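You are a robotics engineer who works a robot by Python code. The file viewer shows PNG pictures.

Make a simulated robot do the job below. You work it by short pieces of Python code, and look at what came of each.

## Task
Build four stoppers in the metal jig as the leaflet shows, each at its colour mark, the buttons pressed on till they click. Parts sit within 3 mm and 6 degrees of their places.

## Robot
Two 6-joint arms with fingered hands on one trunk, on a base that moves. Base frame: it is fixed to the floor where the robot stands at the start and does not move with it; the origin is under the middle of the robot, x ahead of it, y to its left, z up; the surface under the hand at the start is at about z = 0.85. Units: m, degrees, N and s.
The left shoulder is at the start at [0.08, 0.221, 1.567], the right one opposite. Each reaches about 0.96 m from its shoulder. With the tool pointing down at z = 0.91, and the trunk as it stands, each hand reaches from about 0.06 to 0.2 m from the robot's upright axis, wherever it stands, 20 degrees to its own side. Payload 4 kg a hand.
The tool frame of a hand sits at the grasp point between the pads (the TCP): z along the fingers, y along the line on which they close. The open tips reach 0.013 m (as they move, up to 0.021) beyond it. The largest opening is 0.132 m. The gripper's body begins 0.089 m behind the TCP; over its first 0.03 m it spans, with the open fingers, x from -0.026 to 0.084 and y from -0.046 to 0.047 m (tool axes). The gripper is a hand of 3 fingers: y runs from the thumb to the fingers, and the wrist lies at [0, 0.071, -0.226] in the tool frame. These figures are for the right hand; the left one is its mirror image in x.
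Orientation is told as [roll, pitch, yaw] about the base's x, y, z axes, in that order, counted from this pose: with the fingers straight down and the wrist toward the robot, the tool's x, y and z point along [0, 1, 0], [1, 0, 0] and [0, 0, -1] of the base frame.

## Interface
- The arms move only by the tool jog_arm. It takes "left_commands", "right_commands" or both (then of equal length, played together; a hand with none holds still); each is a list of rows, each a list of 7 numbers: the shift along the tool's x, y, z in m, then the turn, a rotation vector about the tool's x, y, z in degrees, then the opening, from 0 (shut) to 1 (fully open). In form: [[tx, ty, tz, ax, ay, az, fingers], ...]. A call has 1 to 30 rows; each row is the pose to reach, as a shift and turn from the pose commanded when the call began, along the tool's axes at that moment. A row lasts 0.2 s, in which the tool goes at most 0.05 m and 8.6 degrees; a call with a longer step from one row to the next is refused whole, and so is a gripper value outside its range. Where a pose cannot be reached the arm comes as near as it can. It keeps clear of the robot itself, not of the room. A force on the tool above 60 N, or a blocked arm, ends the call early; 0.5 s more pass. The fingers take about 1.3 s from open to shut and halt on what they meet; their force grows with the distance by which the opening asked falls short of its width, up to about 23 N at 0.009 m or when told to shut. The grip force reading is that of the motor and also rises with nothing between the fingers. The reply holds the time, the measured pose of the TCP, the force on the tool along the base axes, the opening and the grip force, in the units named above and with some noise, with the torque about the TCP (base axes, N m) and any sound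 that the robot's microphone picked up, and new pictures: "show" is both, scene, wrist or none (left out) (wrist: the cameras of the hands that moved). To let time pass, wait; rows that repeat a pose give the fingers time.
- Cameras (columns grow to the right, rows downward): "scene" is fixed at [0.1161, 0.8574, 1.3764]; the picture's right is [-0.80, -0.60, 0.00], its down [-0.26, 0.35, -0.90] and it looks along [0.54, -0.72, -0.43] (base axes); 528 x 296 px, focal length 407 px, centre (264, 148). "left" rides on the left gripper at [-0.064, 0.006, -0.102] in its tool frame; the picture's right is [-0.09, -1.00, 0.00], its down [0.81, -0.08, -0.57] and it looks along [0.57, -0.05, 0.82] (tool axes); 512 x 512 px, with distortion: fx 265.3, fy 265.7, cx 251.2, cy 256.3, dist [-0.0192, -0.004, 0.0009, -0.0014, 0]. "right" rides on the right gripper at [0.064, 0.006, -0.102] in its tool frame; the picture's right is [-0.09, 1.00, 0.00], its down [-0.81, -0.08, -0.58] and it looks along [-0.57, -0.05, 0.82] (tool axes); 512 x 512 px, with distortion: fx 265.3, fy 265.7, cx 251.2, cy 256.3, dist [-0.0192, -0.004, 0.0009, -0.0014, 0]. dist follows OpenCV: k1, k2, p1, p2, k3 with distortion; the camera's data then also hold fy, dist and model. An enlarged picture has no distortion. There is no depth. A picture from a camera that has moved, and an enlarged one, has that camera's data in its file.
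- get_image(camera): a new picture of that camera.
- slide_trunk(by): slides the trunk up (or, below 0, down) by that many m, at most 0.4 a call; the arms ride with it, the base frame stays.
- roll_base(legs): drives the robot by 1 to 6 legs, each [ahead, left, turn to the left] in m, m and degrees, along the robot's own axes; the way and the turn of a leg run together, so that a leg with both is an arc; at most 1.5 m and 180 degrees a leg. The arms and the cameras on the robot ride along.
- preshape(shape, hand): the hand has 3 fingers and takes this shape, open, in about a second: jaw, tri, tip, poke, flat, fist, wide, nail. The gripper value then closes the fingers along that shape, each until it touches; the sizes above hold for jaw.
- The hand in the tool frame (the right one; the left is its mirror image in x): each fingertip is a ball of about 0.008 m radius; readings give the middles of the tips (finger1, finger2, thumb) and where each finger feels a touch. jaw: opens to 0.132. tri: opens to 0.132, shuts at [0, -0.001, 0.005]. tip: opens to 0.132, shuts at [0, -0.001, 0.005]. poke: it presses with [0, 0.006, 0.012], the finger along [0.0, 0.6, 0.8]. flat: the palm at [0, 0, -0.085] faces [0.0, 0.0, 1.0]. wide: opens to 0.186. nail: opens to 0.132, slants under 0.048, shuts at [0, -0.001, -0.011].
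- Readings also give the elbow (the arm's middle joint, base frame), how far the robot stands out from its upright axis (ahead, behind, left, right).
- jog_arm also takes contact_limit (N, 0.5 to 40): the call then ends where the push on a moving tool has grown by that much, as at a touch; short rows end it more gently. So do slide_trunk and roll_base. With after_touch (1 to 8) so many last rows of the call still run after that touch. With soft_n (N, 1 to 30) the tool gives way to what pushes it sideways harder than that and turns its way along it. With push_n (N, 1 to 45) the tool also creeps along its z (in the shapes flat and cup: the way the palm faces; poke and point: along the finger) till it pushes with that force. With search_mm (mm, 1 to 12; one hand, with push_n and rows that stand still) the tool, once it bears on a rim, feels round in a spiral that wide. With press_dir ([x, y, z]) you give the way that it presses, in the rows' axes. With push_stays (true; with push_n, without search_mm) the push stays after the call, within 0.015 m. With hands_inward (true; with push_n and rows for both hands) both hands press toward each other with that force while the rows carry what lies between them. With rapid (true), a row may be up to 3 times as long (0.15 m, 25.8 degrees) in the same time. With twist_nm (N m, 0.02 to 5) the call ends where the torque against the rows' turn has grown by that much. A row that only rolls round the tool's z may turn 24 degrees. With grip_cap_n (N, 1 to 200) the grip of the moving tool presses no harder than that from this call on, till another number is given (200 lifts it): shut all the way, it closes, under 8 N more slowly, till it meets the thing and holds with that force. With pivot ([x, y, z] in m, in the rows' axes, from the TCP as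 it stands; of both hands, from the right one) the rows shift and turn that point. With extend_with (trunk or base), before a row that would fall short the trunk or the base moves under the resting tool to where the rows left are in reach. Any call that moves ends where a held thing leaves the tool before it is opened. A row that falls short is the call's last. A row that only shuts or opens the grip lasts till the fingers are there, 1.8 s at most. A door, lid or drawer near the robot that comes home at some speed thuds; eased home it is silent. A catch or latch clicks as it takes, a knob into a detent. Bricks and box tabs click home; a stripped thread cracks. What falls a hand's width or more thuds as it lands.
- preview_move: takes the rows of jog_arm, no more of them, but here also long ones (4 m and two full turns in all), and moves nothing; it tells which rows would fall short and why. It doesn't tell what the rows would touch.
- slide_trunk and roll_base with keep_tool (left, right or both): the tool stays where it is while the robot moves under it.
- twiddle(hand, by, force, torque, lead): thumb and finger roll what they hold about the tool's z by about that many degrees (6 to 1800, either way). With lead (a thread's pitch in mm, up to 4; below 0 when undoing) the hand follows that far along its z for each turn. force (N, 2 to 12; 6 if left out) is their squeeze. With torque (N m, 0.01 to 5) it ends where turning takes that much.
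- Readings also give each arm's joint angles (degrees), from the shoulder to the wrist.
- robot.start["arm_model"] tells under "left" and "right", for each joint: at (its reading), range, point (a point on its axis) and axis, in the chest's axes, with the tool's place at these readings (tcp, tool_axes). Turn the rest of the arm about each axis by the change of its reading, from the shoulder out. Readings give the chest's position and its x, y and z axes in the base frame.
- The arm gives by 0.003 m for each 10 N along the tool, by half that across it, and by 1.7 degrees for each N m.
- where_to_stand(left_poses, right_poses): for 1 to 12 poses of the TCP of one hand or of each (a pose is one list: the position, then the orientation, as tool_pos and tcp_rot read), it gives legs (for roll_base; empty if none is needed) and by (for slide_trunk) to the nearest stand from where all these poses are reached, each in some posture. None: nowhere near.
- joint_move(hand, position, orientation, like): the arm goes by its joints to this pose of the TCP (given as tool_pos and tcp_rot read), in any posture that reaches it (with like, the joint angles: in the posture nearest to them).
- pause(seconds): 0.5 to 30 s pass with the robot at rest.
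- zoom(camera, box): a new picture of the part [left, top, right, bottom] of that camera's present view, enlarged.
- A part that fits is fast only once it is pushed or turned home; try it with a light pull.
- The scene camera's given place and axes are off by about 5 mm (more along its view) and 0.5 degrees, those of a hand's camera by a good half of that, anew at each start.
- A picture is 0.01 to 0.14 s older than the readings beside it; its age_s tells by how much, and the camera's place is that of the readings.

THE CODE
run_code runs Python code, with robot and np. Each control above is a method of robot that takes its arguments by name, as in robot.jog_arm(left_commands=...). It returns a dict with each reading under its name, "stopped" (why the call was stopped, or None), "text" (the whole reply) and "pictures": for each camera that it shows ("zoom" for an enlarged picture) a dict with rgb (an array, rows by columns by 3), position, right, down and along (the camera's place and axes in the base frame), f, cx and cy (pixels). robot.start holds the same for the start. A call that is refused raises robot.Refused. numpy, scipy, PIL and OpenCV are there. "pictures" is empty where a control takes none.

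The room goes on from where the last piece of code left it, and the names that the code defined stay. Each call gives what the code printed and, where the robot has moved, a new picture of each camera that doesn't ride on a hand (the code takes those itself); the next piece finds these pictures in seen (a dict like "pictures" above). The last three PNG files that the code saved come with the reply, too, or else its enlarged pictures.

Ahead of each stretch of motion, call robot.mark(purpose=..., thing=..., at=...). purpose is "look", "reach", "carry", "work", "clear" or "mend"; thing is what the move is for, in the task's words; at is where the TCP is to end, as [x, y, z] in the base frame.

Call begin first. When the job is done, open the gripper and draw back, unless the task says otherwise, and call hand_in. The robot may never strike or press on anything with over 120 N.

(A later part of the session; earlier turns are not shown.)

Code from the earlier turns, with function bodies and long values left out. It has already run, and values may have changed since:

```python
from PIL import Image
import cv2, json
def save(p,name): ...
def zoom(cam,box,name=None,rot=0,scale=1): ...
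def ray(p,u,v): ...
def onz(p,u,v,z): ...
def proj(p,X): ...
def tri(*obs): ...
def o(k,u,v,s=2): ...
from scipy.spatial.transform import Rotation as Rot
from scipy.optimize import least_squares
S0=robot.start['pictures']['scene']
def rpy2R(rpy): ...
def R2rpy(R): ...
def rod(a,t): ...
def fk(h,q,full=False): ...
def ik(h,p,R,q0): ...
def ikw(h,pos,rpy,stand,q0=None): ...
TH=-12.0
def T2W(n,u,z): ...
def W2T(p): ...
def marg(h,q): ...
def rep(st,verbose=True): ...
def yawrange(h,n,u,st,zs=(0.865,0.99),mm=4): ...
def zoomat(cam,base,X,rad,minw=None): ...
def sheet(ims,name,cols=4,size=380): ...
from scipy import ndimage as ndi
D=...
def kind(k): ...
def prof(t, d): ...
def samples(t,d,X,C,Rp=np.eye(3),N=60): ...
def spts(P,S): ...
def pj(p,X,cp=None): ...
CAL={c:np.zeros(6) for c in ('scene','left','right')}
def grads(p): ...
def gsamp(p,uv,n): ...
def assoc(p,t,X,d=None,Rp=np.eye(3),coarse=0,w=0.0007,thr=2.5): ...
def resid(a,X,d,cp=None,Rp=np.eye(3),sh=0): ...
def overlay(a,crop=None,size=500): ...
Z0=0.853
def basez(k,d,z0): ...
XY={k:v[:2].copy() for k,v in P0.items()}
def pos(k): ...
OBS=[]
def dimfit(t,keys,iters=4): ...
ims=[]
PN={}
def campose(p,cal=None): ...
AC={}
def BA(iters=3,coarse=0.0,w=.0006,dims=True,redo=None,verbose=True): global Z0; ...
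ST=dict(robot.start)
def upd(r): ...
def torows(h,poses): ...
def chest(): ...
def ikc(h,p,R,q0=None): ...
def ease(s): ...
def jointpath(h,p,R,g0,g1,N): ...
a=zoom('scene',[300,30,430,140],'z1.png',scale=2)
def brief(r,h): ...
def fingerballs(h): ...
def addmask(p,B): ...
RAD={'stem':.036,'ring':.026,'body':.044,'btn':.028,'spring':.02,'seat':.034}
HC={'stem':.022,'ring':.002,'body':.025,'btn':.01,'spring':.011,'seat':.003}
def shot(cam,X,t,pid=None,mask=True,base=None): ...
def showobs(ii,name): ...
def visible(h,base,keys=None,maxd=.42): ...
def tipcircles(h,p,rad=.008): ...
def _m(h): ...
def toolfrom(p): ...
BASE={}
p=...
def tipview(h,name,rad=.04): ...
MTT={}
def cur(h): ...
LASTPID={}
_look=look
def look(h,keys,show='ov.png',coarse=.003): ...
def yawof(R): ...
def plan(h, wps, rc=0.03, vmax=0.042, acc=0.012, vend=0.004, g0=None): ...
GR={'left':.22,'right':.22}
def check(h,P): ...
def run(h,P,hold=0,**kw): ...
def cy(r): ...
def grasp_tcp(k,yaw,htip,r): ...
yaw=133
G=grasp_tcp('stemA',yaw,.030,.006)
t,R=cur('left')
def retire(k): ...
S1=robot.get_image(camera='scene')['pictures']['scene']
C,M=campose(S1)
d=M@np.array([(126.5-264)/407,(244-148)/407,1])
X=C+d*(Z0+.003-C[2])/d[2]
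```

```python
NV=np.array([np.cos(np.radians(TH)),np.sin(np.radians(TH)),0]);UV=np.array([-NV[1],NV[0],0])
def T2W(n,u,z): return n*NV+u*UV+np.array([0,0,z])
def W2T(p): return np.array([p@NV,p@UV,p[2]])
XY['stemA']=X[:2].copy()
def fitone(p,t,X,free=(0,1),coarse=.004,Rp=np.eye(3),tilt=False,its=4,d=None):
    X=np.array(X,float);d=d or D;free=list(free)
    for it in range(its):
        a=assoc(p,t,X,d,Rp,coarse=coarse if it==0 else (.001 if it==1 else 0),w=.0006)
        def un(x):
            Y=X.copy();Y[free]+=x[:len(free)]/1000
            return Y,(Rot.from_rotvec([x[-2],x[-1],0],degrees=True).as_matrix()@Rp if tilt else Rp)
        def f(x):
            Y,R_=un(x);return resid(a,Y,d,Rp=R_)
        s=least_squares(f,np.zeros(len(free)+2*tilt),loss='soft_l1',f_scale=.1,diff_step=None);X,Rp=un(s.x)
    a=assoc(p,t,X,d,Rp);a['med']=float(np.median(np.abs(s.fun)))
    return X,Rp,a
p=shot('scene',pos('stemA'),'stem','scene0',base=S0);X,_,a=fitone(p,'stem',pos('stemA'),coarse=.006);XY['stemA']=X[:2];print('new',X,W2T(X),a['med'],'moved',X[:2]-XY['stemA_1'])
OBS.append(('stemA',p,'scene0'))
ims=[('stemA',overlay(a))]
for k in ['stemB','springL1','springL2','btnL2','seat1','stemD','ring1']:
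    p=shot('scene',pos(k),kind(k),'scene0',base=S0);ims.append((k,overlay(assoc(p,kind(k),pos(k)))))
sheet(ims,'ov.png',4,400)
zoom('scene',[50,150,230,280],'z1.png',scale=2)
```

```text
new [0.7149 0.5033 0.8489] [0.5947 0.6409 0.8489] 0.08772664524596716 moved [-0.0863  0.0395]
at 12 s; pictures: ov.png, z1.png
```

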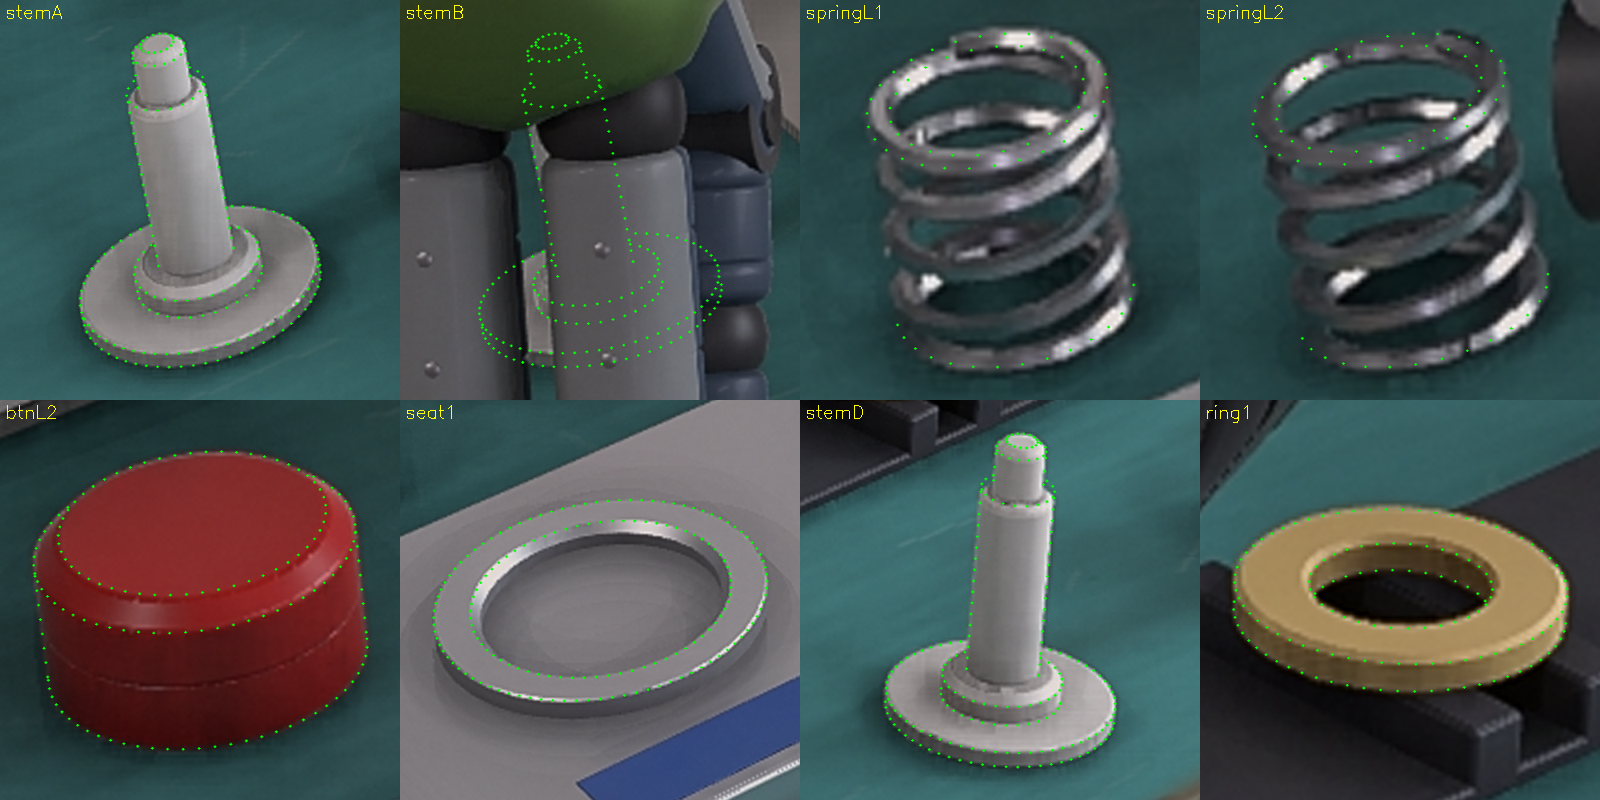

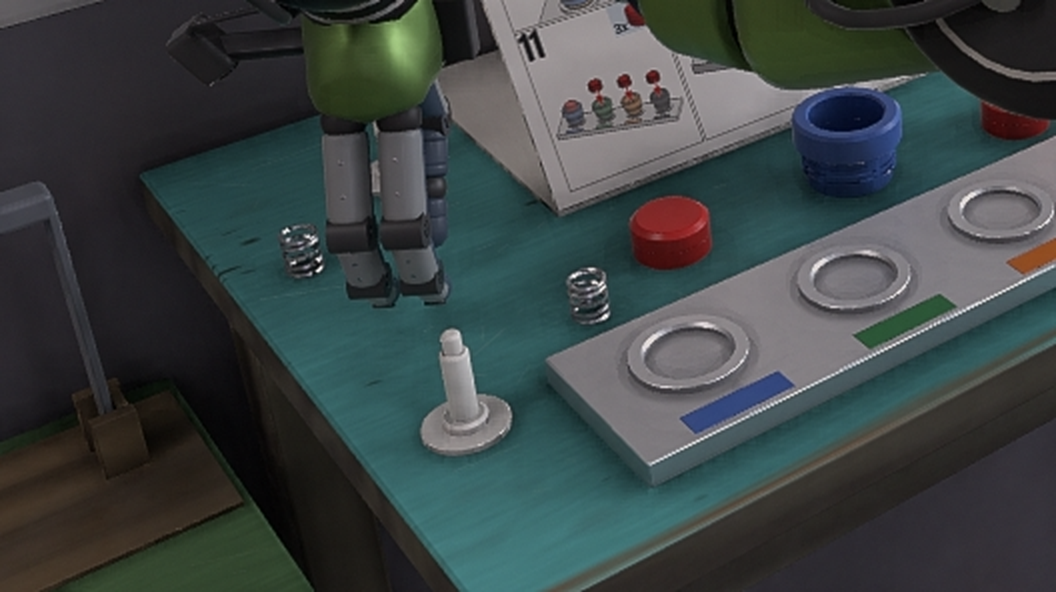

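```python
yaw=133
G=grasp_tcp('stemA',yaw,.030,.006);t,R=cur('left')
robot.mark(purpose='mend',thing='first stem',at=G.tolist())
run('left',plan('left',[(np.r_[t[:2],Z0+.085],yaw,None),(np.r_[G[:2],Z0+.078],yaw,None)],rc=.025))
look('left',['stemA','seat2'])
t,R=cur('left');print(R.T@(pos('stemA')-t),t,ST['left_tool_pos'])
save(BASE['left'],'l.png')
```

```text
left rows 7 t 13.9 stop None err mm [ 1.82 -1.17 -0.71] rpy [  0.14  -0.09 132.56] F [0.0, 0.2, 0.2] gap 0.0291 grip 0.1 marg 33.3
pose corr [-1.27 -0.04 -0.82]
[0.0009 0.0028 0.0781] [0.718  0.5017 0.9273] [0.7188, 0.5013, 0.9276]
at 14 s; pictures: scene, ov.png, l.png
```

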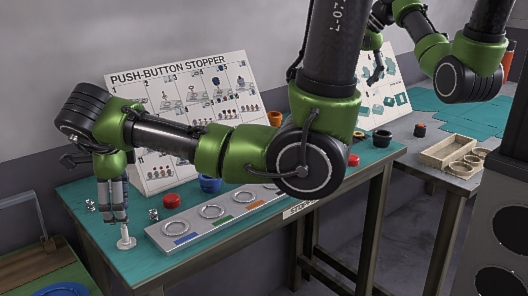

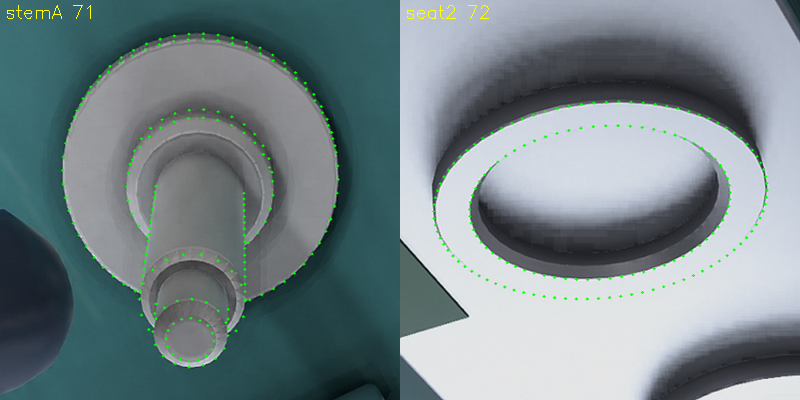

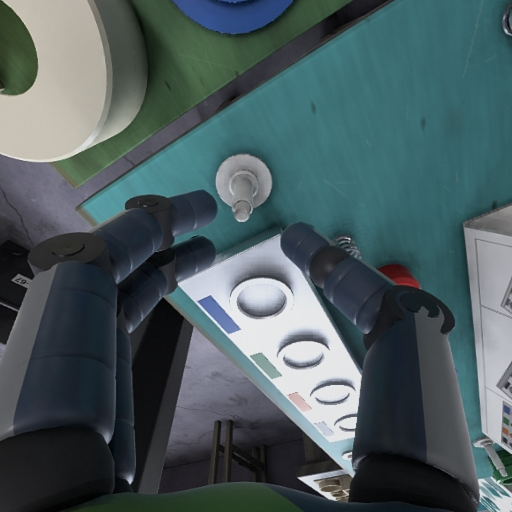

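```python
G=grasp_tcp('stemA',yaw,.030,.006)
robot.mark(purpose='reach',thing='first stem',at=G.tolist())
run('left',plan('left',[(G,yaw,None)],vmax=.02))
look('left',['stemA','seat1','seat2'])
t,R=cur('left');print(R.T@(pos('stemA')-t),t,ST['left_tool_pos'])
```

```text
left rows 4 t 15.3 stop None err mm [-0.31  0.89  0.83] rpy [  0.24  -0.19 133.06] F [0.3, 0.7, 0.3] gap 0.0291 grip 0.1 marg 34.0
pose corr [0.28 0.13 0.2 ]
[-0.0001  0.0024  0.0355] [0.717  0.5016 0.8847] [0.7185, 0.5015, 0.8842]
at 15 s; pictures: scene, ov.png
```

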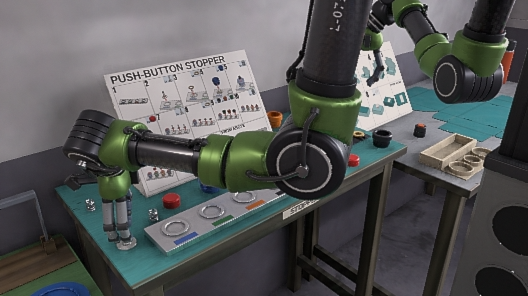

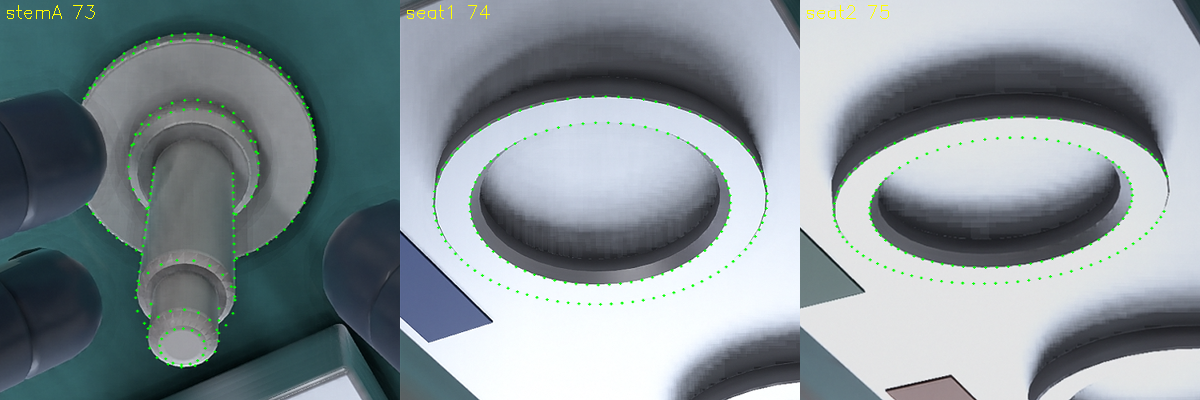

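```python
def grip(h,g,cap=None,n=1):
    kw={} if cap is None else {'grip_cap_n':cap}
    r=upd(robot.jog_arm(**{h+'_commands':[[0,0,0,0,0,0,float(g)]]*n},**kw));GR[h]=g
    print(h,'t',ST['time_s'],'stop',r['stopped'],'F',ST[h+'_wrist_force'],'gap',ST[h+'_finger_gap'],'grip',ST[h+'_grip_force'],'tips',ST[h+'_fingertips'])
    for ln in r['text'].split('\n'):
        if any(w in ln.lower() for w in('sound','click','thud','touch','heard','short','slid')): print('  >',ln)
    return r
HELD={}
def held(h,t_,off=None,coarse=.002,tilt=True,free=(0,1,2)):
    # pose of the held part's base point and axis in the tool frame
    t,R=cur(h)
    if off is None: off,Rt=HELD[h][1:3]
    else: Rt=R.T
    pid=LASTPID[h][0] if LASTPID.get(h,(0,0))[1]==ST['time_s'] else None
    X=t+R@np.array(off);p=shot(h,X,t_,pid,base=BASE[h])
    ax=R@Rt[:,2];Rp=Rot.from_rotvec(np.cross([0,0,1],ax)).as_matrix()
    X,Rp,a=fitone(p,t_,X,free=free,coarse=coarse,Rp=Rp if tilt else np.eye(3),tilt=tilt,its=5)
    HELD[h]=(t_,R.T@(X-t),R.T@Rp)
    print('held',t_,'tool mm',(HELD[h][1]*1000).round(2),'axis(base) deg',np.degrees(Rp[:2,2]).round(2),'med',round(a['med'],3),'n',len(a['S']),'at',X)
    return a
robot.mark(purpose='reach',thing='first stem',at=G.tolist())
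r=grip('left',0,8)
a=held('left','stem',[0,.0028,.0355]);sheet([('held',overlay(a,size=700))],'ov.png',1,700)
```

```text
left t 17.0 stop None F [0.0, -0.3, -0.2] gap 0.0023 grip 5.4 tips [[-0.0122, 0.0085, 0.0043], [0.0118, 0.008, 0.0047], [0.0008, -0.0086, 0.0032]]
  > left_touch: [[-0.0057, 0.0055, 0.0049], [0.0059, 0.0048, 0.0047], [0.0005, -0.0016, 0.0035]]
held stem tool mm [ 0.55  1.54 34.33] axis(base) deg [-1.71  2.99] med 0.061 n 78 at [0.7152 0.5025 0.8502]
at 17 s; pictures: scene, ov.png
```

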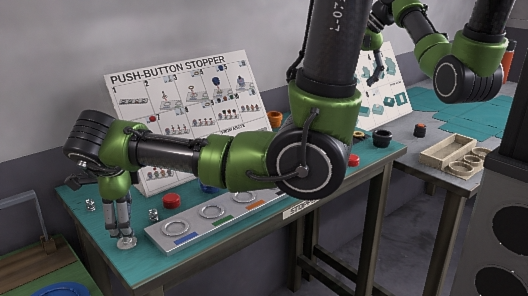

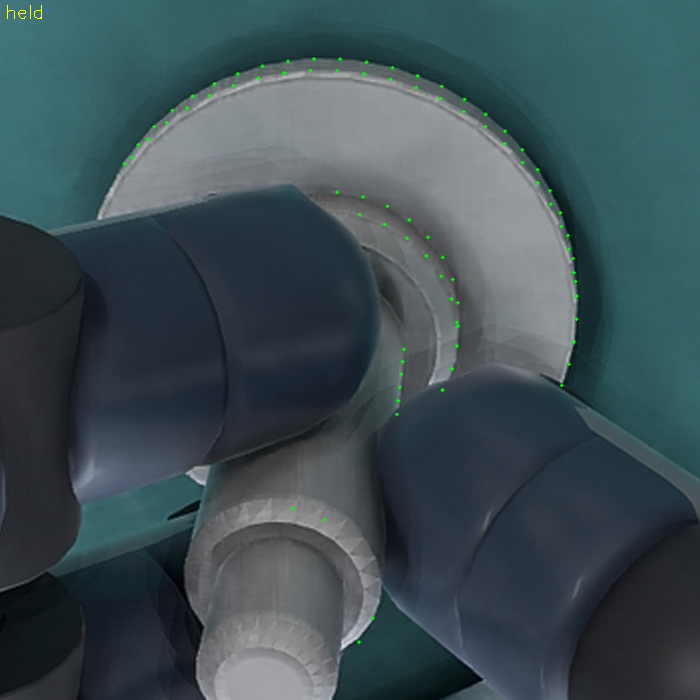

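```python
def fingerballs(h):
    p,R=cur(h);B=[]
    for i,t in enumerate(ST[h+'_fingertips']):
        s=-1 if i==2 else 1;y=abs(t[1]);ky=min(0.036+0.45*y,0.075)
        ch=[(t[0],t[1]-s*.0005,t[2],.0092),(t[0],s*(y+(ky-y)*.45),-.012,.0108),(t[0],s*ky,-.038,.013),(t[0],s*.033,-.09,.014)]
        for a,b in zip(ch,ch[1:]):
            for f in np.linspace(0,1,8):
                c=np.array(a)*(1-f)+np.array(b)*f;B.append((p+R@c[:3],c[3]))
    return B
def addballs(p,B):
    C,M=campose(p);p['balls']=(np.array([M.T@(c-C) for c,r in B]),np.array([r for c,r in B]))
def assoc(p,t,X,d=None,Rp=np.eye(3),coarse=0,w=0.0007,thr=2.5):
    d=d or D;cp=campose(p);S=samples(t,d,X,cp[0],Rp);P=prof(t,d)[0]
    Q=spts(P,S)@Rp.T+X;S2=S.copy();side=S[:,0]!=S[:,1];S2[side,2]+=.01;S2[~side,3]+=.01
    uv=pj(p,Q,cp);tg=pj(p,spts(P,S2)@Rp.T+X,cp)-uv;tg/=np.linalg.norm(tg,axis=1)[:,None];n=np.stack([tg[:,1],-tg[:,0]],1)
    ppm=p['f']/((X-cp[0])@cp[1][:,2]);sh=np.zeros(2);H_,W_=p['rgb'].shape[:2]
    k=(uv>3).all(1)&(uv[:,0]<W_-4)&(uv[:,1]<H_-4)
    if 'balls' in p:
        bc,br=p['balls'];q=(Q-cp[0])@cp[1];L=np.linalg.norm(q,axis=1);e=q/L[:,None];al=np.minimum(e@bc.T,L[:,None])
        k&=~(((al[...,None]*e[:,None]-bc[None])**2).sum(-1)<br**2).any(1)
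    elif 'mask' in p:
        ii=np.clip(np.round(uv).astype(int),0,[W_-1,H_-1]);k&=~p['mask'][ii[:,1],ii[:,0]]
    if 'occ' in p: k&=~p['occ'](Q,cp[0])
    if k.sum()<4: k[:4]=True
    S,uv,n=S[k],uv[k],n[k]
    if coarse:
        r=int(coarse*ppm);st=max(1,r//30);g=np.mgrid[-r:r+1:st,-r:r+1:st].reshape(2,-1).T
        sc=np.sqrt(np.minimum(gsamp(p,uv[:,None]+g[None],n),30)).sum(0).reshape(int(round(len(g)**.5)),-1)
        sc=ndi.gaussian_filter(sc,max(.5,.0002*ppm/st));sh=g[sc.argmax()].astype(float)
    ww=max(1.5,w*ppm);ts=np.linspace(-ww,ww,41)
    G=gsamp(p,(uv+sh)[:,None]+ts[None,:,None]*n[:,None],n);G2=G*np.exp(-.5*(ts/ww)**2)
    j=G2.argmax(1)
    for _ in range(8):
        ar=np.arange(len(j));up=G[ar,np.minimum(j+1,40)]>G[ar,j];dn=G[ar,np.maximum(j-1,0)]>G[ar,j];j=j+up-(dn&~up)
    gm=G[np.arange(len(j)),j];ok=(j>0)&(j<40)&(gm>thr)
    return dict(p=p,t=t,S=S[ok],n=n[ok],e=(uv+sh+ts[j][:,None]*n)[ok],wt=np.sqrt(np.minimum(gm[ok],15)/15),ppm=ppm,sh=sh,uv=uv+sh,frac=ok.mean())
def occluder(t,X,Rp,grow=8):
    P=prof(t,D)[0];m=np.zeros((700,400),np.uint8);cv2.fillPoly(m,[np.round(P*1e4).astype(np.int32)+[0,20]],1);m=cv2.dilate(m,np.ones((2*grow+1,)*2,np.uint8))
    def f(Q,C):
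        q=(Q-X)@Rp;v=Rp.T@(C-X)-q;v/=np.linalg.norm(v,axis=1)[:,None];W=q[:,None]+v[:,None]*np.arange(0,.14,.0005)[None,:,None]
        return m[np.clip(np.round(W[...,2]*1e4).astype(int)+20,0,699),np.clip(np.round(np.hypot(W[...,0],W[...,1])*1e4).astype(int),0,399)].any(1)
    return f
def shot(cam,X,t,pid=None,mask=True,base=None,isheld=False):
    base=base or robot.get_image(camera=cam)['pictures'][cam]
    p=zoomat(cam,base,X+[0,0,HC[t]],RAD[t])
    if p is None: return None
    p['pid']=pid
    if cam!='scene':
        addballs(p,fingerballs(cam))
        if HELD.get(cam):
            tt,R=cur(cam);ht,off,Rt=HELD[cam]
            if not(ht==t and np.linalg.norm(tt+R@off-X)<.004): p['occ']=occluder(ht,tt+R@off,R@Rt)
    return p
a=held('left','stem');ims=[('held',overlay(a))]
retire('stemA')
def place_pose(h,X,yaw,level=True):
    # tool pose that puts the held part's base at X, upright
    _,off,Rt=HELD[h];R=rpy2R([0,0,yaw])
    if level:
        ax=R@Rt[:,2];v=np.cross(ax,[0,0,1]);R=Rot.from_rotvec(v/max(np.linalg.norm(v),1e-9)*np.arcsin(np.linalg.norm(v))).as_matrix()@R
    return X-R@off,R
def tiltpath(P,Rend):
    dR=Rot.from_matrix(Rend@P[-1][1].T).as_rotvec();N=len(P)
    return [(p,Rot.from_rotvec(dR*(i+1)/N).as_matrix()@R,g) for i,(p,R,g) in enumerate(P)]
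T,Rt_=place_pose('left',pos('seat1')+[0,0,.012],130);t,R=cur('left');print(T,R2rpy(Rt_))
robot.mark(purpose='carry',thing='first stem',at=(T-[0,0,.012]).tolist())
run('left',tiltpath(plan('left',[(t+[0,0,.04],None,None),(T+[0,0,.015],130,None),(T,130,None)],rc=.018,vmax=.03),Rt_))
a=held('left','stem');ims.append(('held',overlay(a)));sheet(ims,'o1.png',2,600)
look('left',['seat1','seat2']);print(ST['left_fingertips'])
```

```text
held stem tool mm [ 0.39  1.6  34.04] axis(base) deg [-1.83  2.37] med 0.071 n 123 at [0.7153 0.5026 0.8504]
[0.6637 0.4197 0.9083] [ -0.0157  -3.1847 130.0004]
left rows 8 t 19.1 stop None err mm [ 2.44 -1.71  0.03] rpy [ -0.14  -2.75 130.1 ] F [-0.2, 0.1, 0.6] gap 0.0001 grip 8.1 marg 33.9
  > left_touch: [[-0.0059, 0.0061, 0.0048], [0.0058, 0.0069, 0.0043], [0.0002, 0.0002, 0.0038]]
held stem tool mm [ 1.28  1.01 34.11] axis(base) deg [-0.1   0.41] med 0.119 n 82 at [0.6636 0.4192 0.8743]
pose corr [-0.76  0.17  0.1 ]
[[-0.0122, 0.0085, 0.0043], [0.0114, 0.006, 0.0049], [0.0002, -0.0073, 0.003]]
at 19 s; pictures: scene, o1.png, ov.png
```

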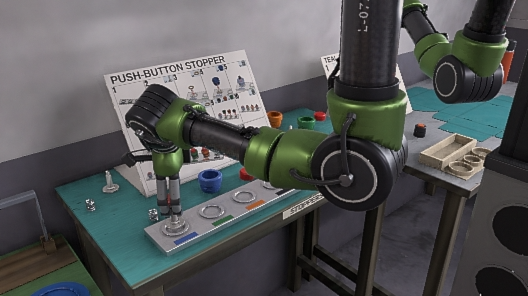

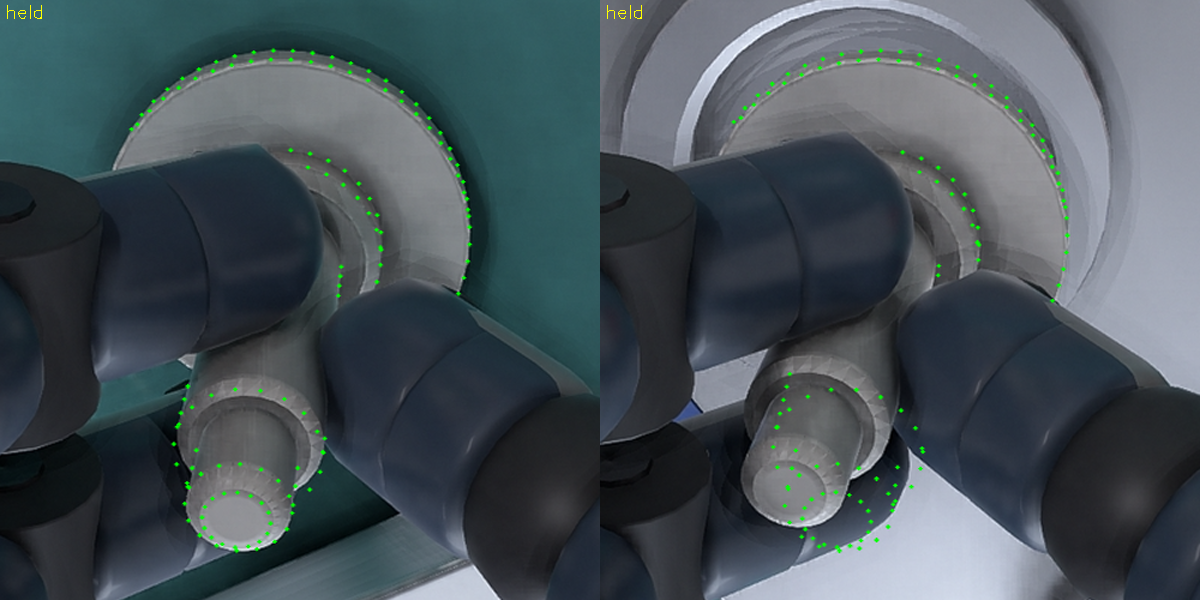

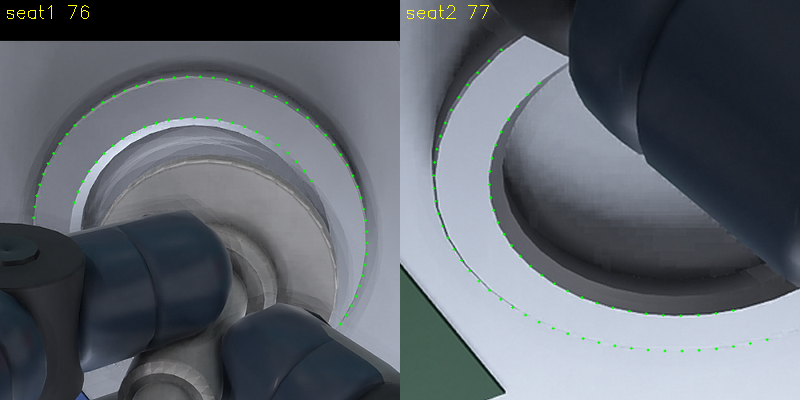

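```python
def score(p,t,X,Rp):
    a=assoc(p,t,X,None,Rp,w=.0004)
    if len(a['S'])<5: return 0
    r=resid(a,X,D,Rp=Rp)/a['wt'];return float((a['wt']*np.exp(-.5*(r/.15)**2)).sum())
def held2(h,t_,off=None,span=9,step=3,piv=None):
    t,R=cur(h)
    if off is None: off,Rt=HELD[h][1:3]
    else: Rt=R.T
    pid=LASTPID[h][0] if LASTPID.get(h,(0,0))[1]==ST['time_s'] else None
    X0=t+R@np.array(off);HELD[h]=None;p=shot(h,X0+[0,0,.006],t_,pid,base=BASE[h]);best=None
    for ax in np.arange(-span,span+.1,step):
        for ay in np.arange(-span,span+.1,step):
            Rp=Rot.from_rotvec([ax,ay,0],degrees=True).as_matrix()
            try: X,Rp,a=fitone(p,t_,X0,free=(0,1,2),coarse=.002,Rp=Rp,tilt=True,its=3)
            except Exception: continue
            s=score(p,t_,X,Rp)
            if best is None or s>best[0]: best=(s,X,Rp)
    X,Rp,a=fitone(p,t_,best[1],free=(0,1,2),coarse=0,Rp=best[2],tilt=True,its=3)
    HELD[h]=(t_,R.T@(X-t),R.T@Rp)
    print('held',t_,'tool mm',(HELD[h][1]*1000).round(2),'axis(base) deg',np.degrees(Rp[:2,2]).round(2),'med',round(a['med'],3),'n',len(a['S']),'score',round(best[0]),'at',X)
    return a
a=held2('left','stem');ims=[('held',overlay(a))]
t,R=cur('left');X=t+R@HELD['left'][1];Rp=R@HELD['left'][2]
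p=shot('scene',X,'stem','scene0',base=S0);ims.append(('scene',overlay(assoc(p,'stem',X,None,Rp))));sheet(ims,'o1.png',2,600)
print(X-pos('seat1'))
```

```text
held stem tool mm [ 2.24  0.93 33.53] axis(base) deg [0.11 6.  ] med 0.123 n 100 score 64 at [0.6622 0.419  0.8748]
[ 0.0008 -0.0031  0.0125]
at 19 s; pictures: o1.png
```

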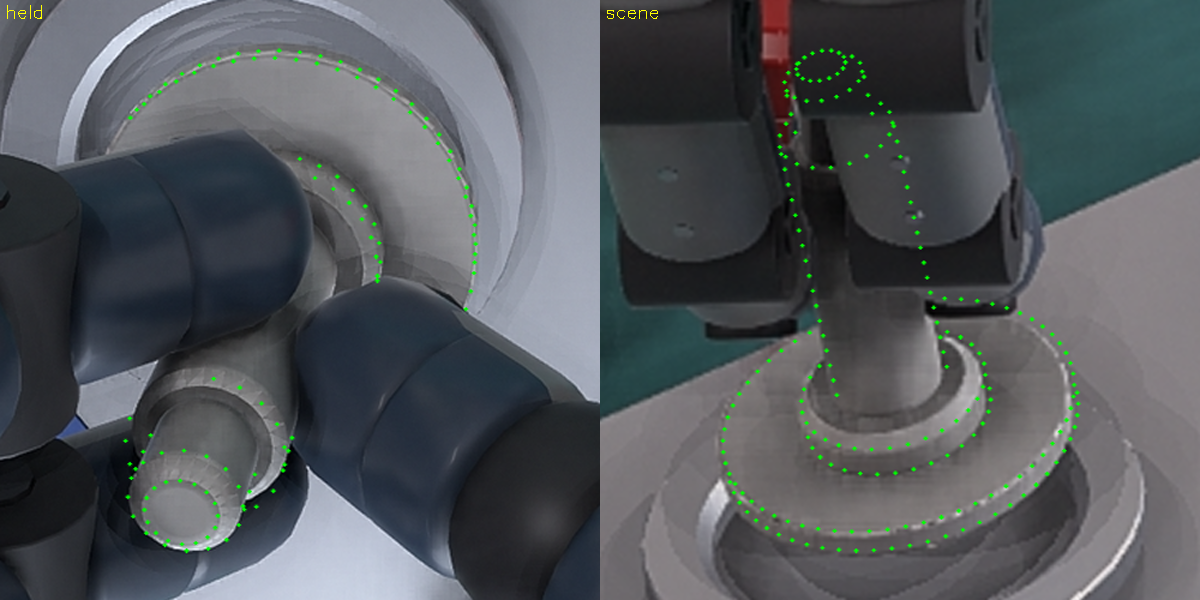

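```python
def fitmulti(ps,t,X,Rp=np.eye(3),free=(0,1,2),tilt=True,its=5,coarse=.0015,d=None,tprior=0):
    X=np.array(X,float);d=d or D;free=list(free)
    for it in range(its):
        A=[assoc(p,t,X,d,Rp,coarse=coarse if it==0 else 0,w=.0007 if it<2 else .0005) for p in ps]
        def un(x):
            Y=X.copy();Y[free]+=x[:len(free)]/1000
            return Y,(Rot.from_rotvec([x[-2],x[-1],0],degrees=True).as_matrix()@Rp if tilt else Rp)
        def f(x):
            Y,R_=un(x);return np.concatenate([resid(a,Y,d,Rp=R_)*(.4 if a['p']['cam']=='scene' and len(A)>1 else 1) for a in A])
        s=least_squares(f,np.zeros(len(free)+2*tilt),loss='soft_l1',f_scale=.1);X,Rp=un(s.x)
    return X,Rp,[assoc(p,t,X,d,Rp) for p in ps],float(np.median(np.abs(s.fun)))
def held3(h,scene=True,coarse=.0015,tilt=True):
    t,R=cur(h);t_,off,Rt=HELD[h]
    pid=LASTPID[h][0] if LASTPID.get(h,(0,0))[1]==ST['time_s'] else None
    X=t+R@off;ps=[shot(h,X+[0,0,.004*(t_=='stem')],t_,pid,base=BASE[h])] if False else None
    HELD[h]=None;ps=[shot(h,X+[0,0,.006*(t_=='stem')],t_,pid,base=BASE[h])]
    if scene:
        p=shot('scene',X,t_,'scene0',base=S0);addballs(p,fingerballs(h));ps.append(p)
    ax=R@Rt[:,2];v=np.cross([0,0,1],ax);Rp=Rot.from_rotvec(v).as_matrix()
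    X,Rp,A,med=fitmulti(ps,t_,X,Rp,coarse=coarse,tilt=tilt)
    HELD[h]=(t_,R.T@(X-t),R.T@Rp)
    print('held',t_,'tool mm',(HELD[h][1]*1000).round(2),'axis(base) deg',np.degrees(Rp[:2,2]).round(2),'med',round(med,3),'n',[len(a['S']) for a in A],'at',X)
    return X,Rp,[(a['p']['cam'],overlay(a)) for a in A]
X,Rp,ims=held3('left');print(X-pos('seat1'))
def line(h,T,Rend,N,g=None,pivot=None):
    t,R=cur(h);dR=Rot.from_matrix(Rend@R.T).as_rotvec();g1=GR[h] if g is None else g
    return [(t+(T-t)*s,Rot.from_rotvec(dR*s).as_matrix()@R,GR[h]+(g1-GR[h])*s) for s in ease(np.arange(1,N+1)/N)]
T,Rt_=place_pose('left',pos('seat1')+[0,0,.0065],130);print(T,R2rpy(Rt_))
run('left',line('left',T,Rt_,3))
look('left',['seat1','seat2'])
X,Rp,ims2=held3('left');print(X-pos('seat1'));sheet(ims+ims2,'o1.png',4,450);print(ST['left_fingertips'])
```

```text
held stem tool mm [ 1.62  0.68 34.26] axis(base) deg [-1.05  5.42] med 0.062 n [101, 119] at [0.6628 0.4192 0.874 ]
[ 0.0014 -0.0029  0.0118]
[0.6646 0.4181 0.9026] [ -2.8539  -7.5748 130.189 ]
left rows 3 t 20.0 stop None err mm [-1.43  1.61  1.37] rpy [ -2.79  -7.61 130.37] F [0.2, 0.2, -0.9] gap 0.0001 grip 8.1 marg 40.0
  > left_touch: [[-0.0058, 0.0057, 0.0048], [0.0063, 0.0072, 0.0044], [-0.0005, 0.0003, 0.0024]]
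pose corr [ 0.73 -0.21  0.24]
held stem tool mm [ 1.63  0.55 34.17] axis(base) deg [-0.15  0.18] med 0.06 n [102, 133] at [0.6604 0.4231 0.8702]
[-0.0008  0.0009  0.0075]
[[-0.0122, 0.0085, 0.0043], [0.0114, 0.006, 0.0049], [0.0002, -0.0073, 0.003]]
at 20 s; pictures: scene, ov.png, o1.png
```

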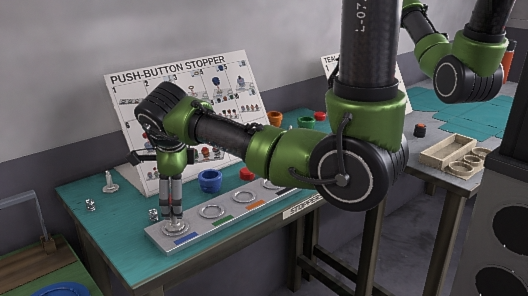

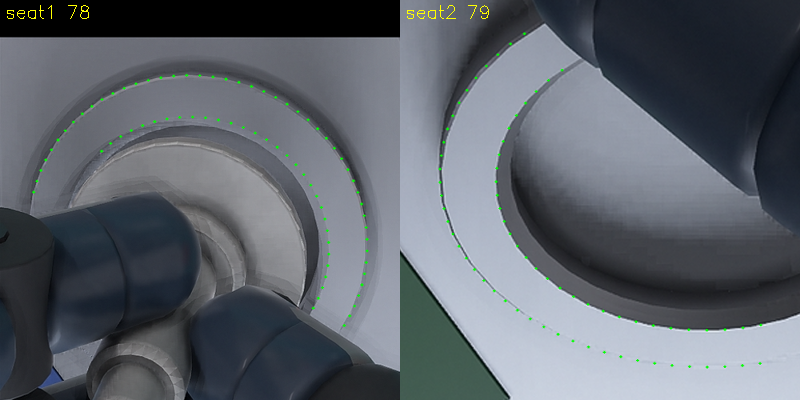

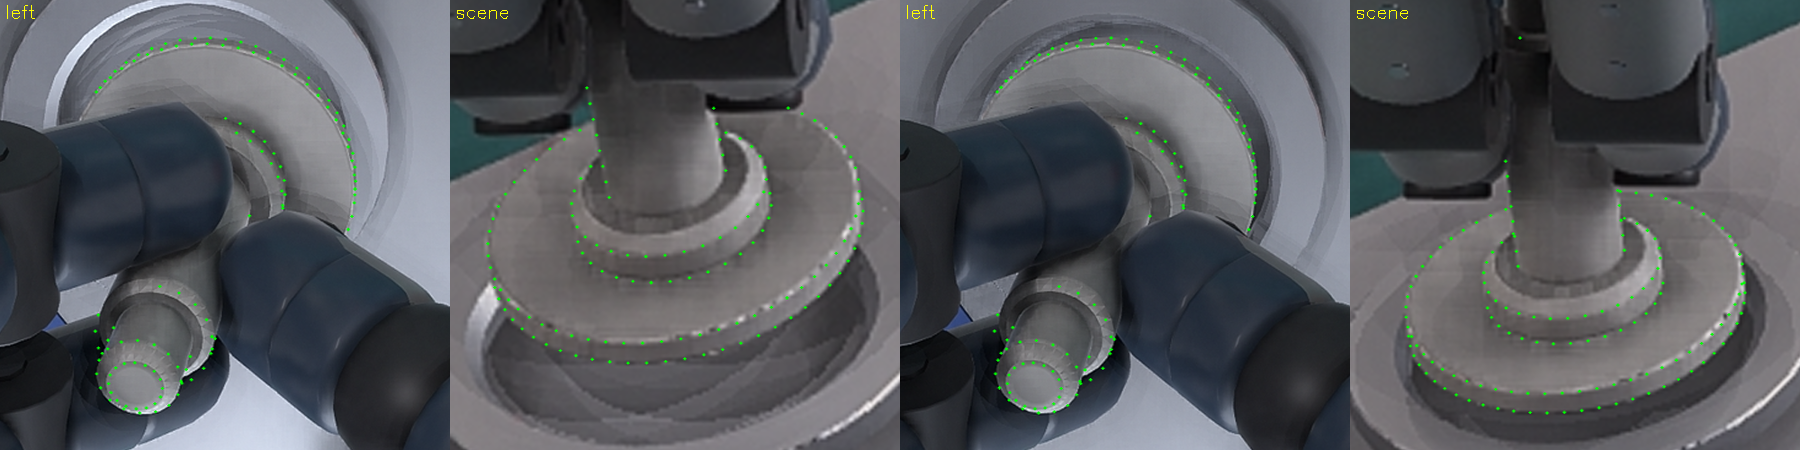

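```python
def lower(h,dxy,dz,first=.002,step=.002,g=None):
    t,R=cur(h);n=max(1,int(np.ceil((dz-first)/step)));zs=[first]+list(first+(dz-first)*np.arange(1,n+1)/n)
    return [(t+np.r_[dxy,-z],R,GR[h] if g is None else g) for z in zs]
e=X-pos('seat1')
r=run('left',lower('left',-e[:2],e[2]+.0005),contact_limit=3)
look('left',['seat1','seat2'])
X,Rp,ims2=held3('left');print(X-pos('seat1'));sheet(ims2,'o1.png',2,600);print(ST['left_fingertips'])
```

```text
left rows 4 t 21.6 stop stopped in row 4 (left hand): the force on the tool changed by as much as was asked; the commanded pose now lies on the row's line, as far along as the tool got err mm [-0.47 -0.7   0.65] rpy [ -2.73  -7.68 130.33] F [1.1, -0.3, -0.7] gap 0.0004 grip 8.0 marg 41.0
  > left_touch: [[-0.0062, 0.0077, 0.0042], [0.0058, 0.0068, 0.0039], [-0.0001, 0.0005, 0.0042]]
pose corr [ 0.08 -0.31 -0.64]
held stem tool mm [ 1.84  1.03 33.81] axis(base) deg [0.19 0.19] med 0.056 n [104, 118] at [0.6608 0.4221 0.8637]
[-0.0004 -0.0001  0.001 ]
[[-0.0122, 0.0085, 0.0043], [0.0117, 0.0061, 0.0042], [0.0002, -0.0073, 0.003]]
at 22 s; pictures: scene, ov.png, o1.png
```

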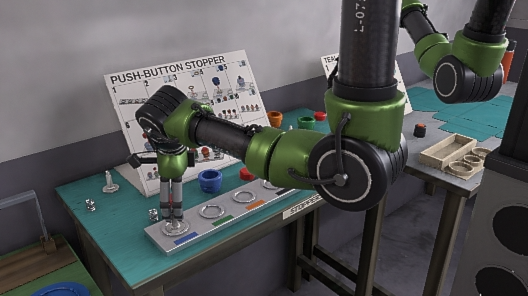

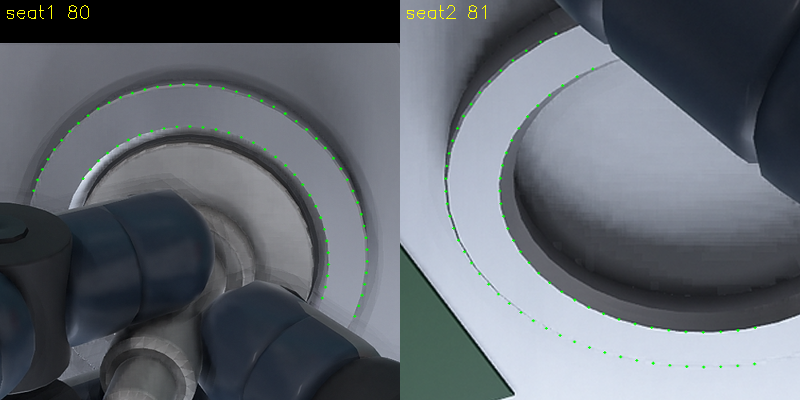

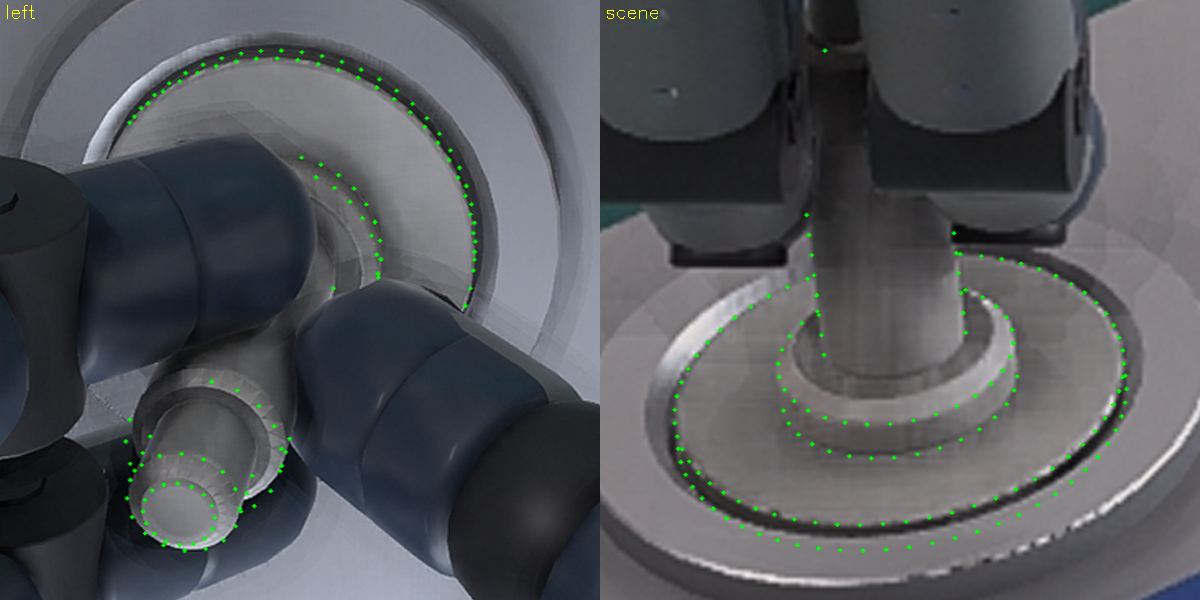

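```python
D['j_z']+=.001;D['j_h']=.003;AC.clear()
def hoverat(k,yaw,htip,r,up): return grasp_tcp(k,yaw,htip,r)+[0,0,up]
def opening(w): return w/.132
t,R=cur('left')
robot.mark(purpose='clear',thing='first stem',at=(t+[0,0,.05]).tolist())
grip('left',.2);HELD['left']=None
yaw=88;H=hoverat('ring1',yaw,.0028,.019,.03)
robot.mark(purpose='reach',thing='first ring',at=(H-[0,0,.03]).tolist())
def keeptilt(h,P,n0,n1):
    # keep the present lean for n0 rows, then level out by row n1
    t,R=cur(h);rp=R2rpy(R)[:2];out=[]
    for i,(p,R_,g) in enumerate(P):
        f=np.clip((n1-(i+1))/(n1-n0),0,1);out.append((p,rpy2R(np.r_[rp*f,yawof(R_)]),g))
    return out
P=plan('left',[(np.r_[t[:2],Z0+.115],None,.22),(np.r_[H[:2],Z0+.105],yaw,opening(.052)),(H,yaw,None)],rc=[.025,.04])
run('left',keeptilt('left',P,3,7))
BA(1,verbose=False,dims=False)
look('left',['ring1','stemD'])
t,R=cur('left');print(R.T@(pos('ring1')-t),ST['left_fingertips']);save(BASE['left'],'l.png')
def sceneck(t_,X,name='s.png',free=(0,1,2),tilt=True):
    p=shot('scene',X,t_,'scene0',base=S0);Y,Rp,A,med=fitmulti([p],t_,X,free=free,tilt=tilt);print('scene fit',t_,((Y-X)*1000).round(2),np.degrees(Rp[:2,2]).round(1),round(med,3))
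    return overlay(assoc(p,t_,X))
sheet([('stem1',sceneck('stem',pos('seat1'),free=(0,1)))],'s.png',1,500)
```

```text
left t 22.8 stop None F [0.3, 0.2, -0.6] gap 0.0279 grip 0.1 tips [[-0.0118, 0.0227, 0.0048], [0.0119, 0.0224, 0.0046], [-0.0003, -0.0223, 0.0047]]
left rows 16 t 27.3 stop None err mm [ 2.33  0.99 -0.69] rpy [-0.03 -0.3  87.88] F [-0.6, 0.7, -0.4] gap 0.0511 grip 0.1 marg 32.4
pose corr [-0.35 -0.12 -0.09]
[ 0.0025 -0.0011  0.0368] [[-0.0124, 0.0341, 0.0054], [0.0119, 0.0328, 0.0049], [-0.0002, -0.0357, 0.0038]]
scene fit stem [-0.72 -0.3   0.  ] [ 0.1 -0. ] 0.098
at 27 s; pictures: scene, ov.png, l.png, s.png
```

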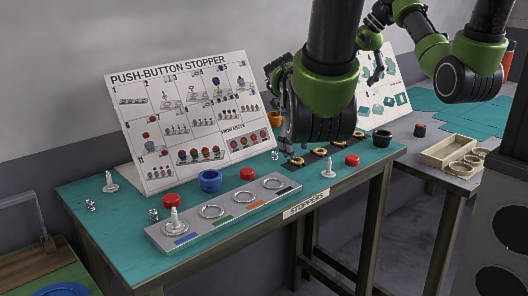

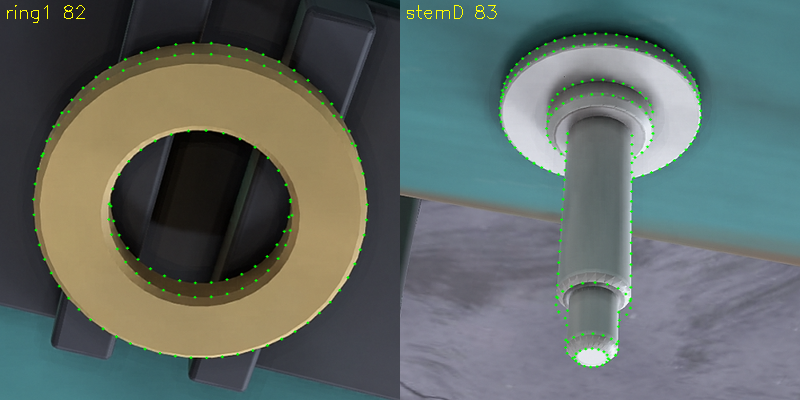

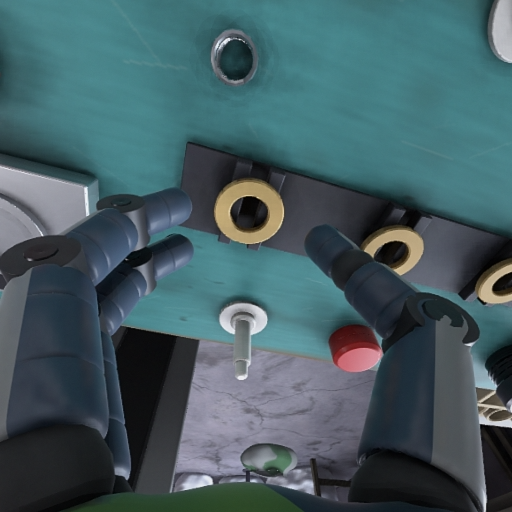

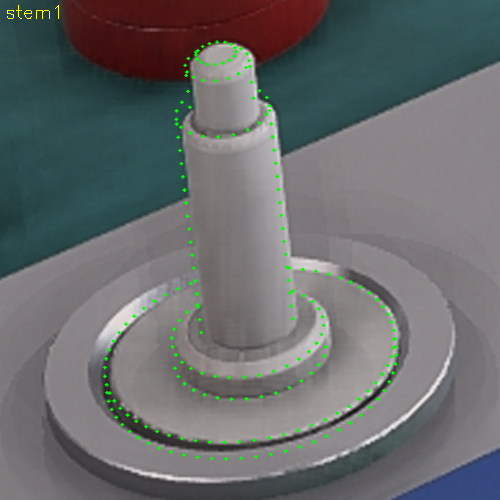

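```python
G=grasp_tcp('ring1',yaw,.003,.019)
def descend(h,G,yaw,**kw):
    t,R=cur(h);dz=t[2]-G[2]
    return run(h,plan(h,[(np.r_[G[:2],G[2]+dz*.5],yaw,None),(G,yaw,None)],rc=.005,vmax=.015,vend=.003),**kw)
descend('left',G,yaw)
look('left',['ring1','stemD'])
t,R=cur('left');print(R.T@(pos('ring1')-t),ST['left_fingertips'])
```

```text
left rows 3 t 28.4 stop None err mm [-0.74 -0.81  1.05] rpy [-0.   -0.21 87.82] F [0.1, 0.1, 1.0] gap 0.0511 grip 0.1 marg 45.5
  > left_touch: [[-0.0115, 0.0336, 0.0146], -, -]
pose corr [-0.76 -0.34  0.  ]
[-0.0005  0.0005  0.0085] [[-0.0124, 0.0341, 0.0054], [0.0119, 0.0328, 0.0049], [-0.0002, -0.0357, 0.0038]]
at 28 s; pictures: scene, ov.png
```

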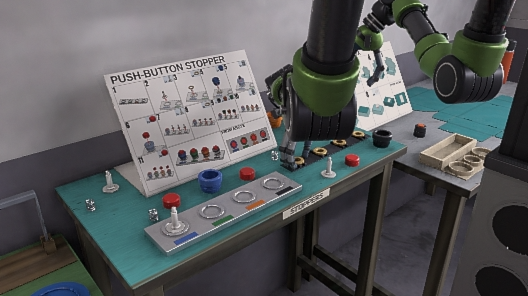

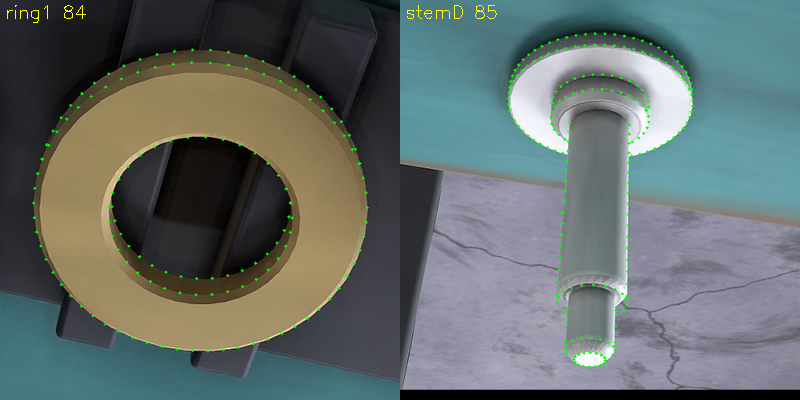

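```python
MTT['left']=MTT['left']-np.array([0,0,.0017])
r=upd(robot.jog_arm(left_commands=[[-.0003,0,-.0006,0,0,0,GR['left']],[-.0003,0,-.0006,0,0,0,0.2]],grip_cap_n=6));GR['left']=.2
brief(r,'left');print([l for l in r['text'].split('\n') if 'touch' in l])
t,R=cur('left');HELD['left']=('ring',R.T@(pos('ring1')-t),R.T)
X,Rp,ims=held3('left',scene=False);sheet(ims,'o1.png',1,600)
```

```text
left t 29.6 stop None pos [0.6234, 0.0141, 0.8682] rot [0.0, -0.3, 88.0] F [1.2, 0.0, -0.6] gap 0.0324 grip 5.4 tips [[-0.0122, 0.0232, 0.0051], [0.012, 0.0234, 0.0053], [-0.0003, -0.0244, 0.004]]
['left_touch: [[-0.0077, 0.0177, 0.0047], [0.009, 0.0177, 0.0054], [-0.0002, -0.0174, 0.0035]]']
held ring tool mm [-0.03  0.37  6.16] axis(base) deg [-0.35  0.1 ] med 0.024 n [114] at [0.6241 0.016  0.8624]
at 30 s; pictures: scene, o1.png
```

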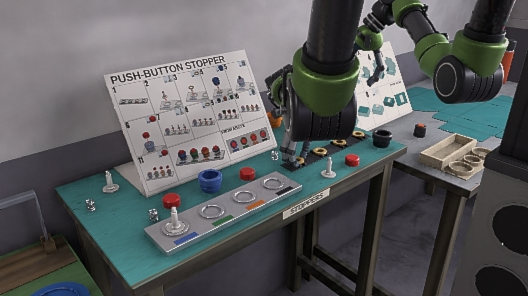

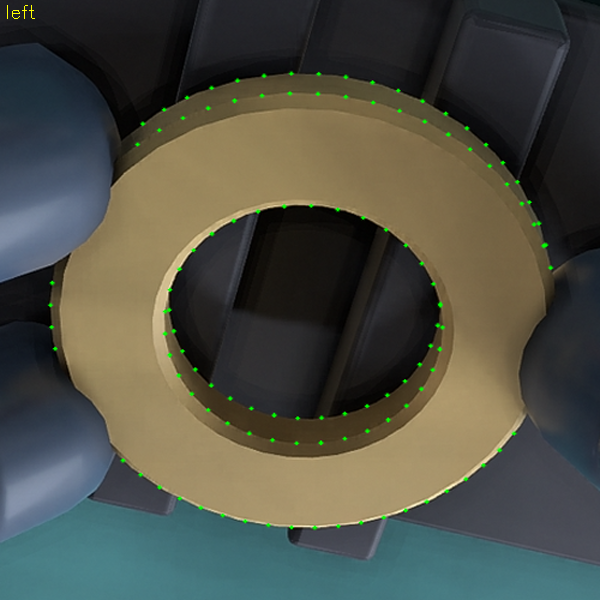

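```python
ZB={}
def basez(k,d,z0):
    if k.split('_')[0] in ZB: return z0+d['j_z']+ZB[k.split('_')[0]]
    return z0+{'ring':d['r_z'],'seat':d['j_z']}.get(kind(k),0)
ZB['stem1']=0;XY['stem1']=XY['seat1']+[-.0006,-.0003]
def carry(h,X,yaw,zc,level=False,vmax=.042):
    T,Rt_=place_pose(h,X,yaw,level);t,R=cur(h)
    P=plan(h,[(np.r_[t[:2],zc],None,None),(np.r_[T[:2],max(zc,T[2]+.012)],yaw,None),(T,yaw,None)],rc=[.03,.02],vmax=vmax)
    return run(h,tiltpath(P,Rt_))
robot.mark(purpose='carry',thing='first ring',at=(pos('stem1')+[0,0,.017]).tolist())
carry('left',pos('stem1')+[0,0,.060],98,Z0+.10)
X,Rp,ims=held3('left')
look('left',['stem1','seat1'])
X,Rp,ims=held3('left');sheet(ims,'o1.png',2,500);print(X-pos('stem1'),ST['left_fingertips'])
```

```text
left rows 16 t 33.8 stop None err mm [-3.06 -1.28 -2.8 ] rpy [-0.12  0.17 98.39] F [-0.3, -0.6, 0.4] gap 0.032 grip 6.8 marg 14.3
  > left_touch: [[-0.0091, 0.0186, 0.0051], [0.0083, 0.0186, 0.0043], [-0.0001, -0.0171, 0.0048]]
held ring tool mm [-0.86  0.38  5.31] axis(base) deg [-1.36  0.2 ] med 0.055 n [109, 65] at [0.6578 0.4209 0.9234]
pose corr [-0.26  0.22 -0.77]
held ring tool mm [-0.47  0.35  6.  ] axis(base) deg [-0.79  0.44] med 0.04 n [109, 65] at [0.6576 0.4213 0.9238]
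[-0.0023 -0.0008  0.0582] [[-0.0122, 0.0232, 0.0051], [0.012, 0.0234, 0.0053], [-0.0003, -0.0244, 0.004]]
at 34 s; pictures: scene, ov.png, o1.png
```

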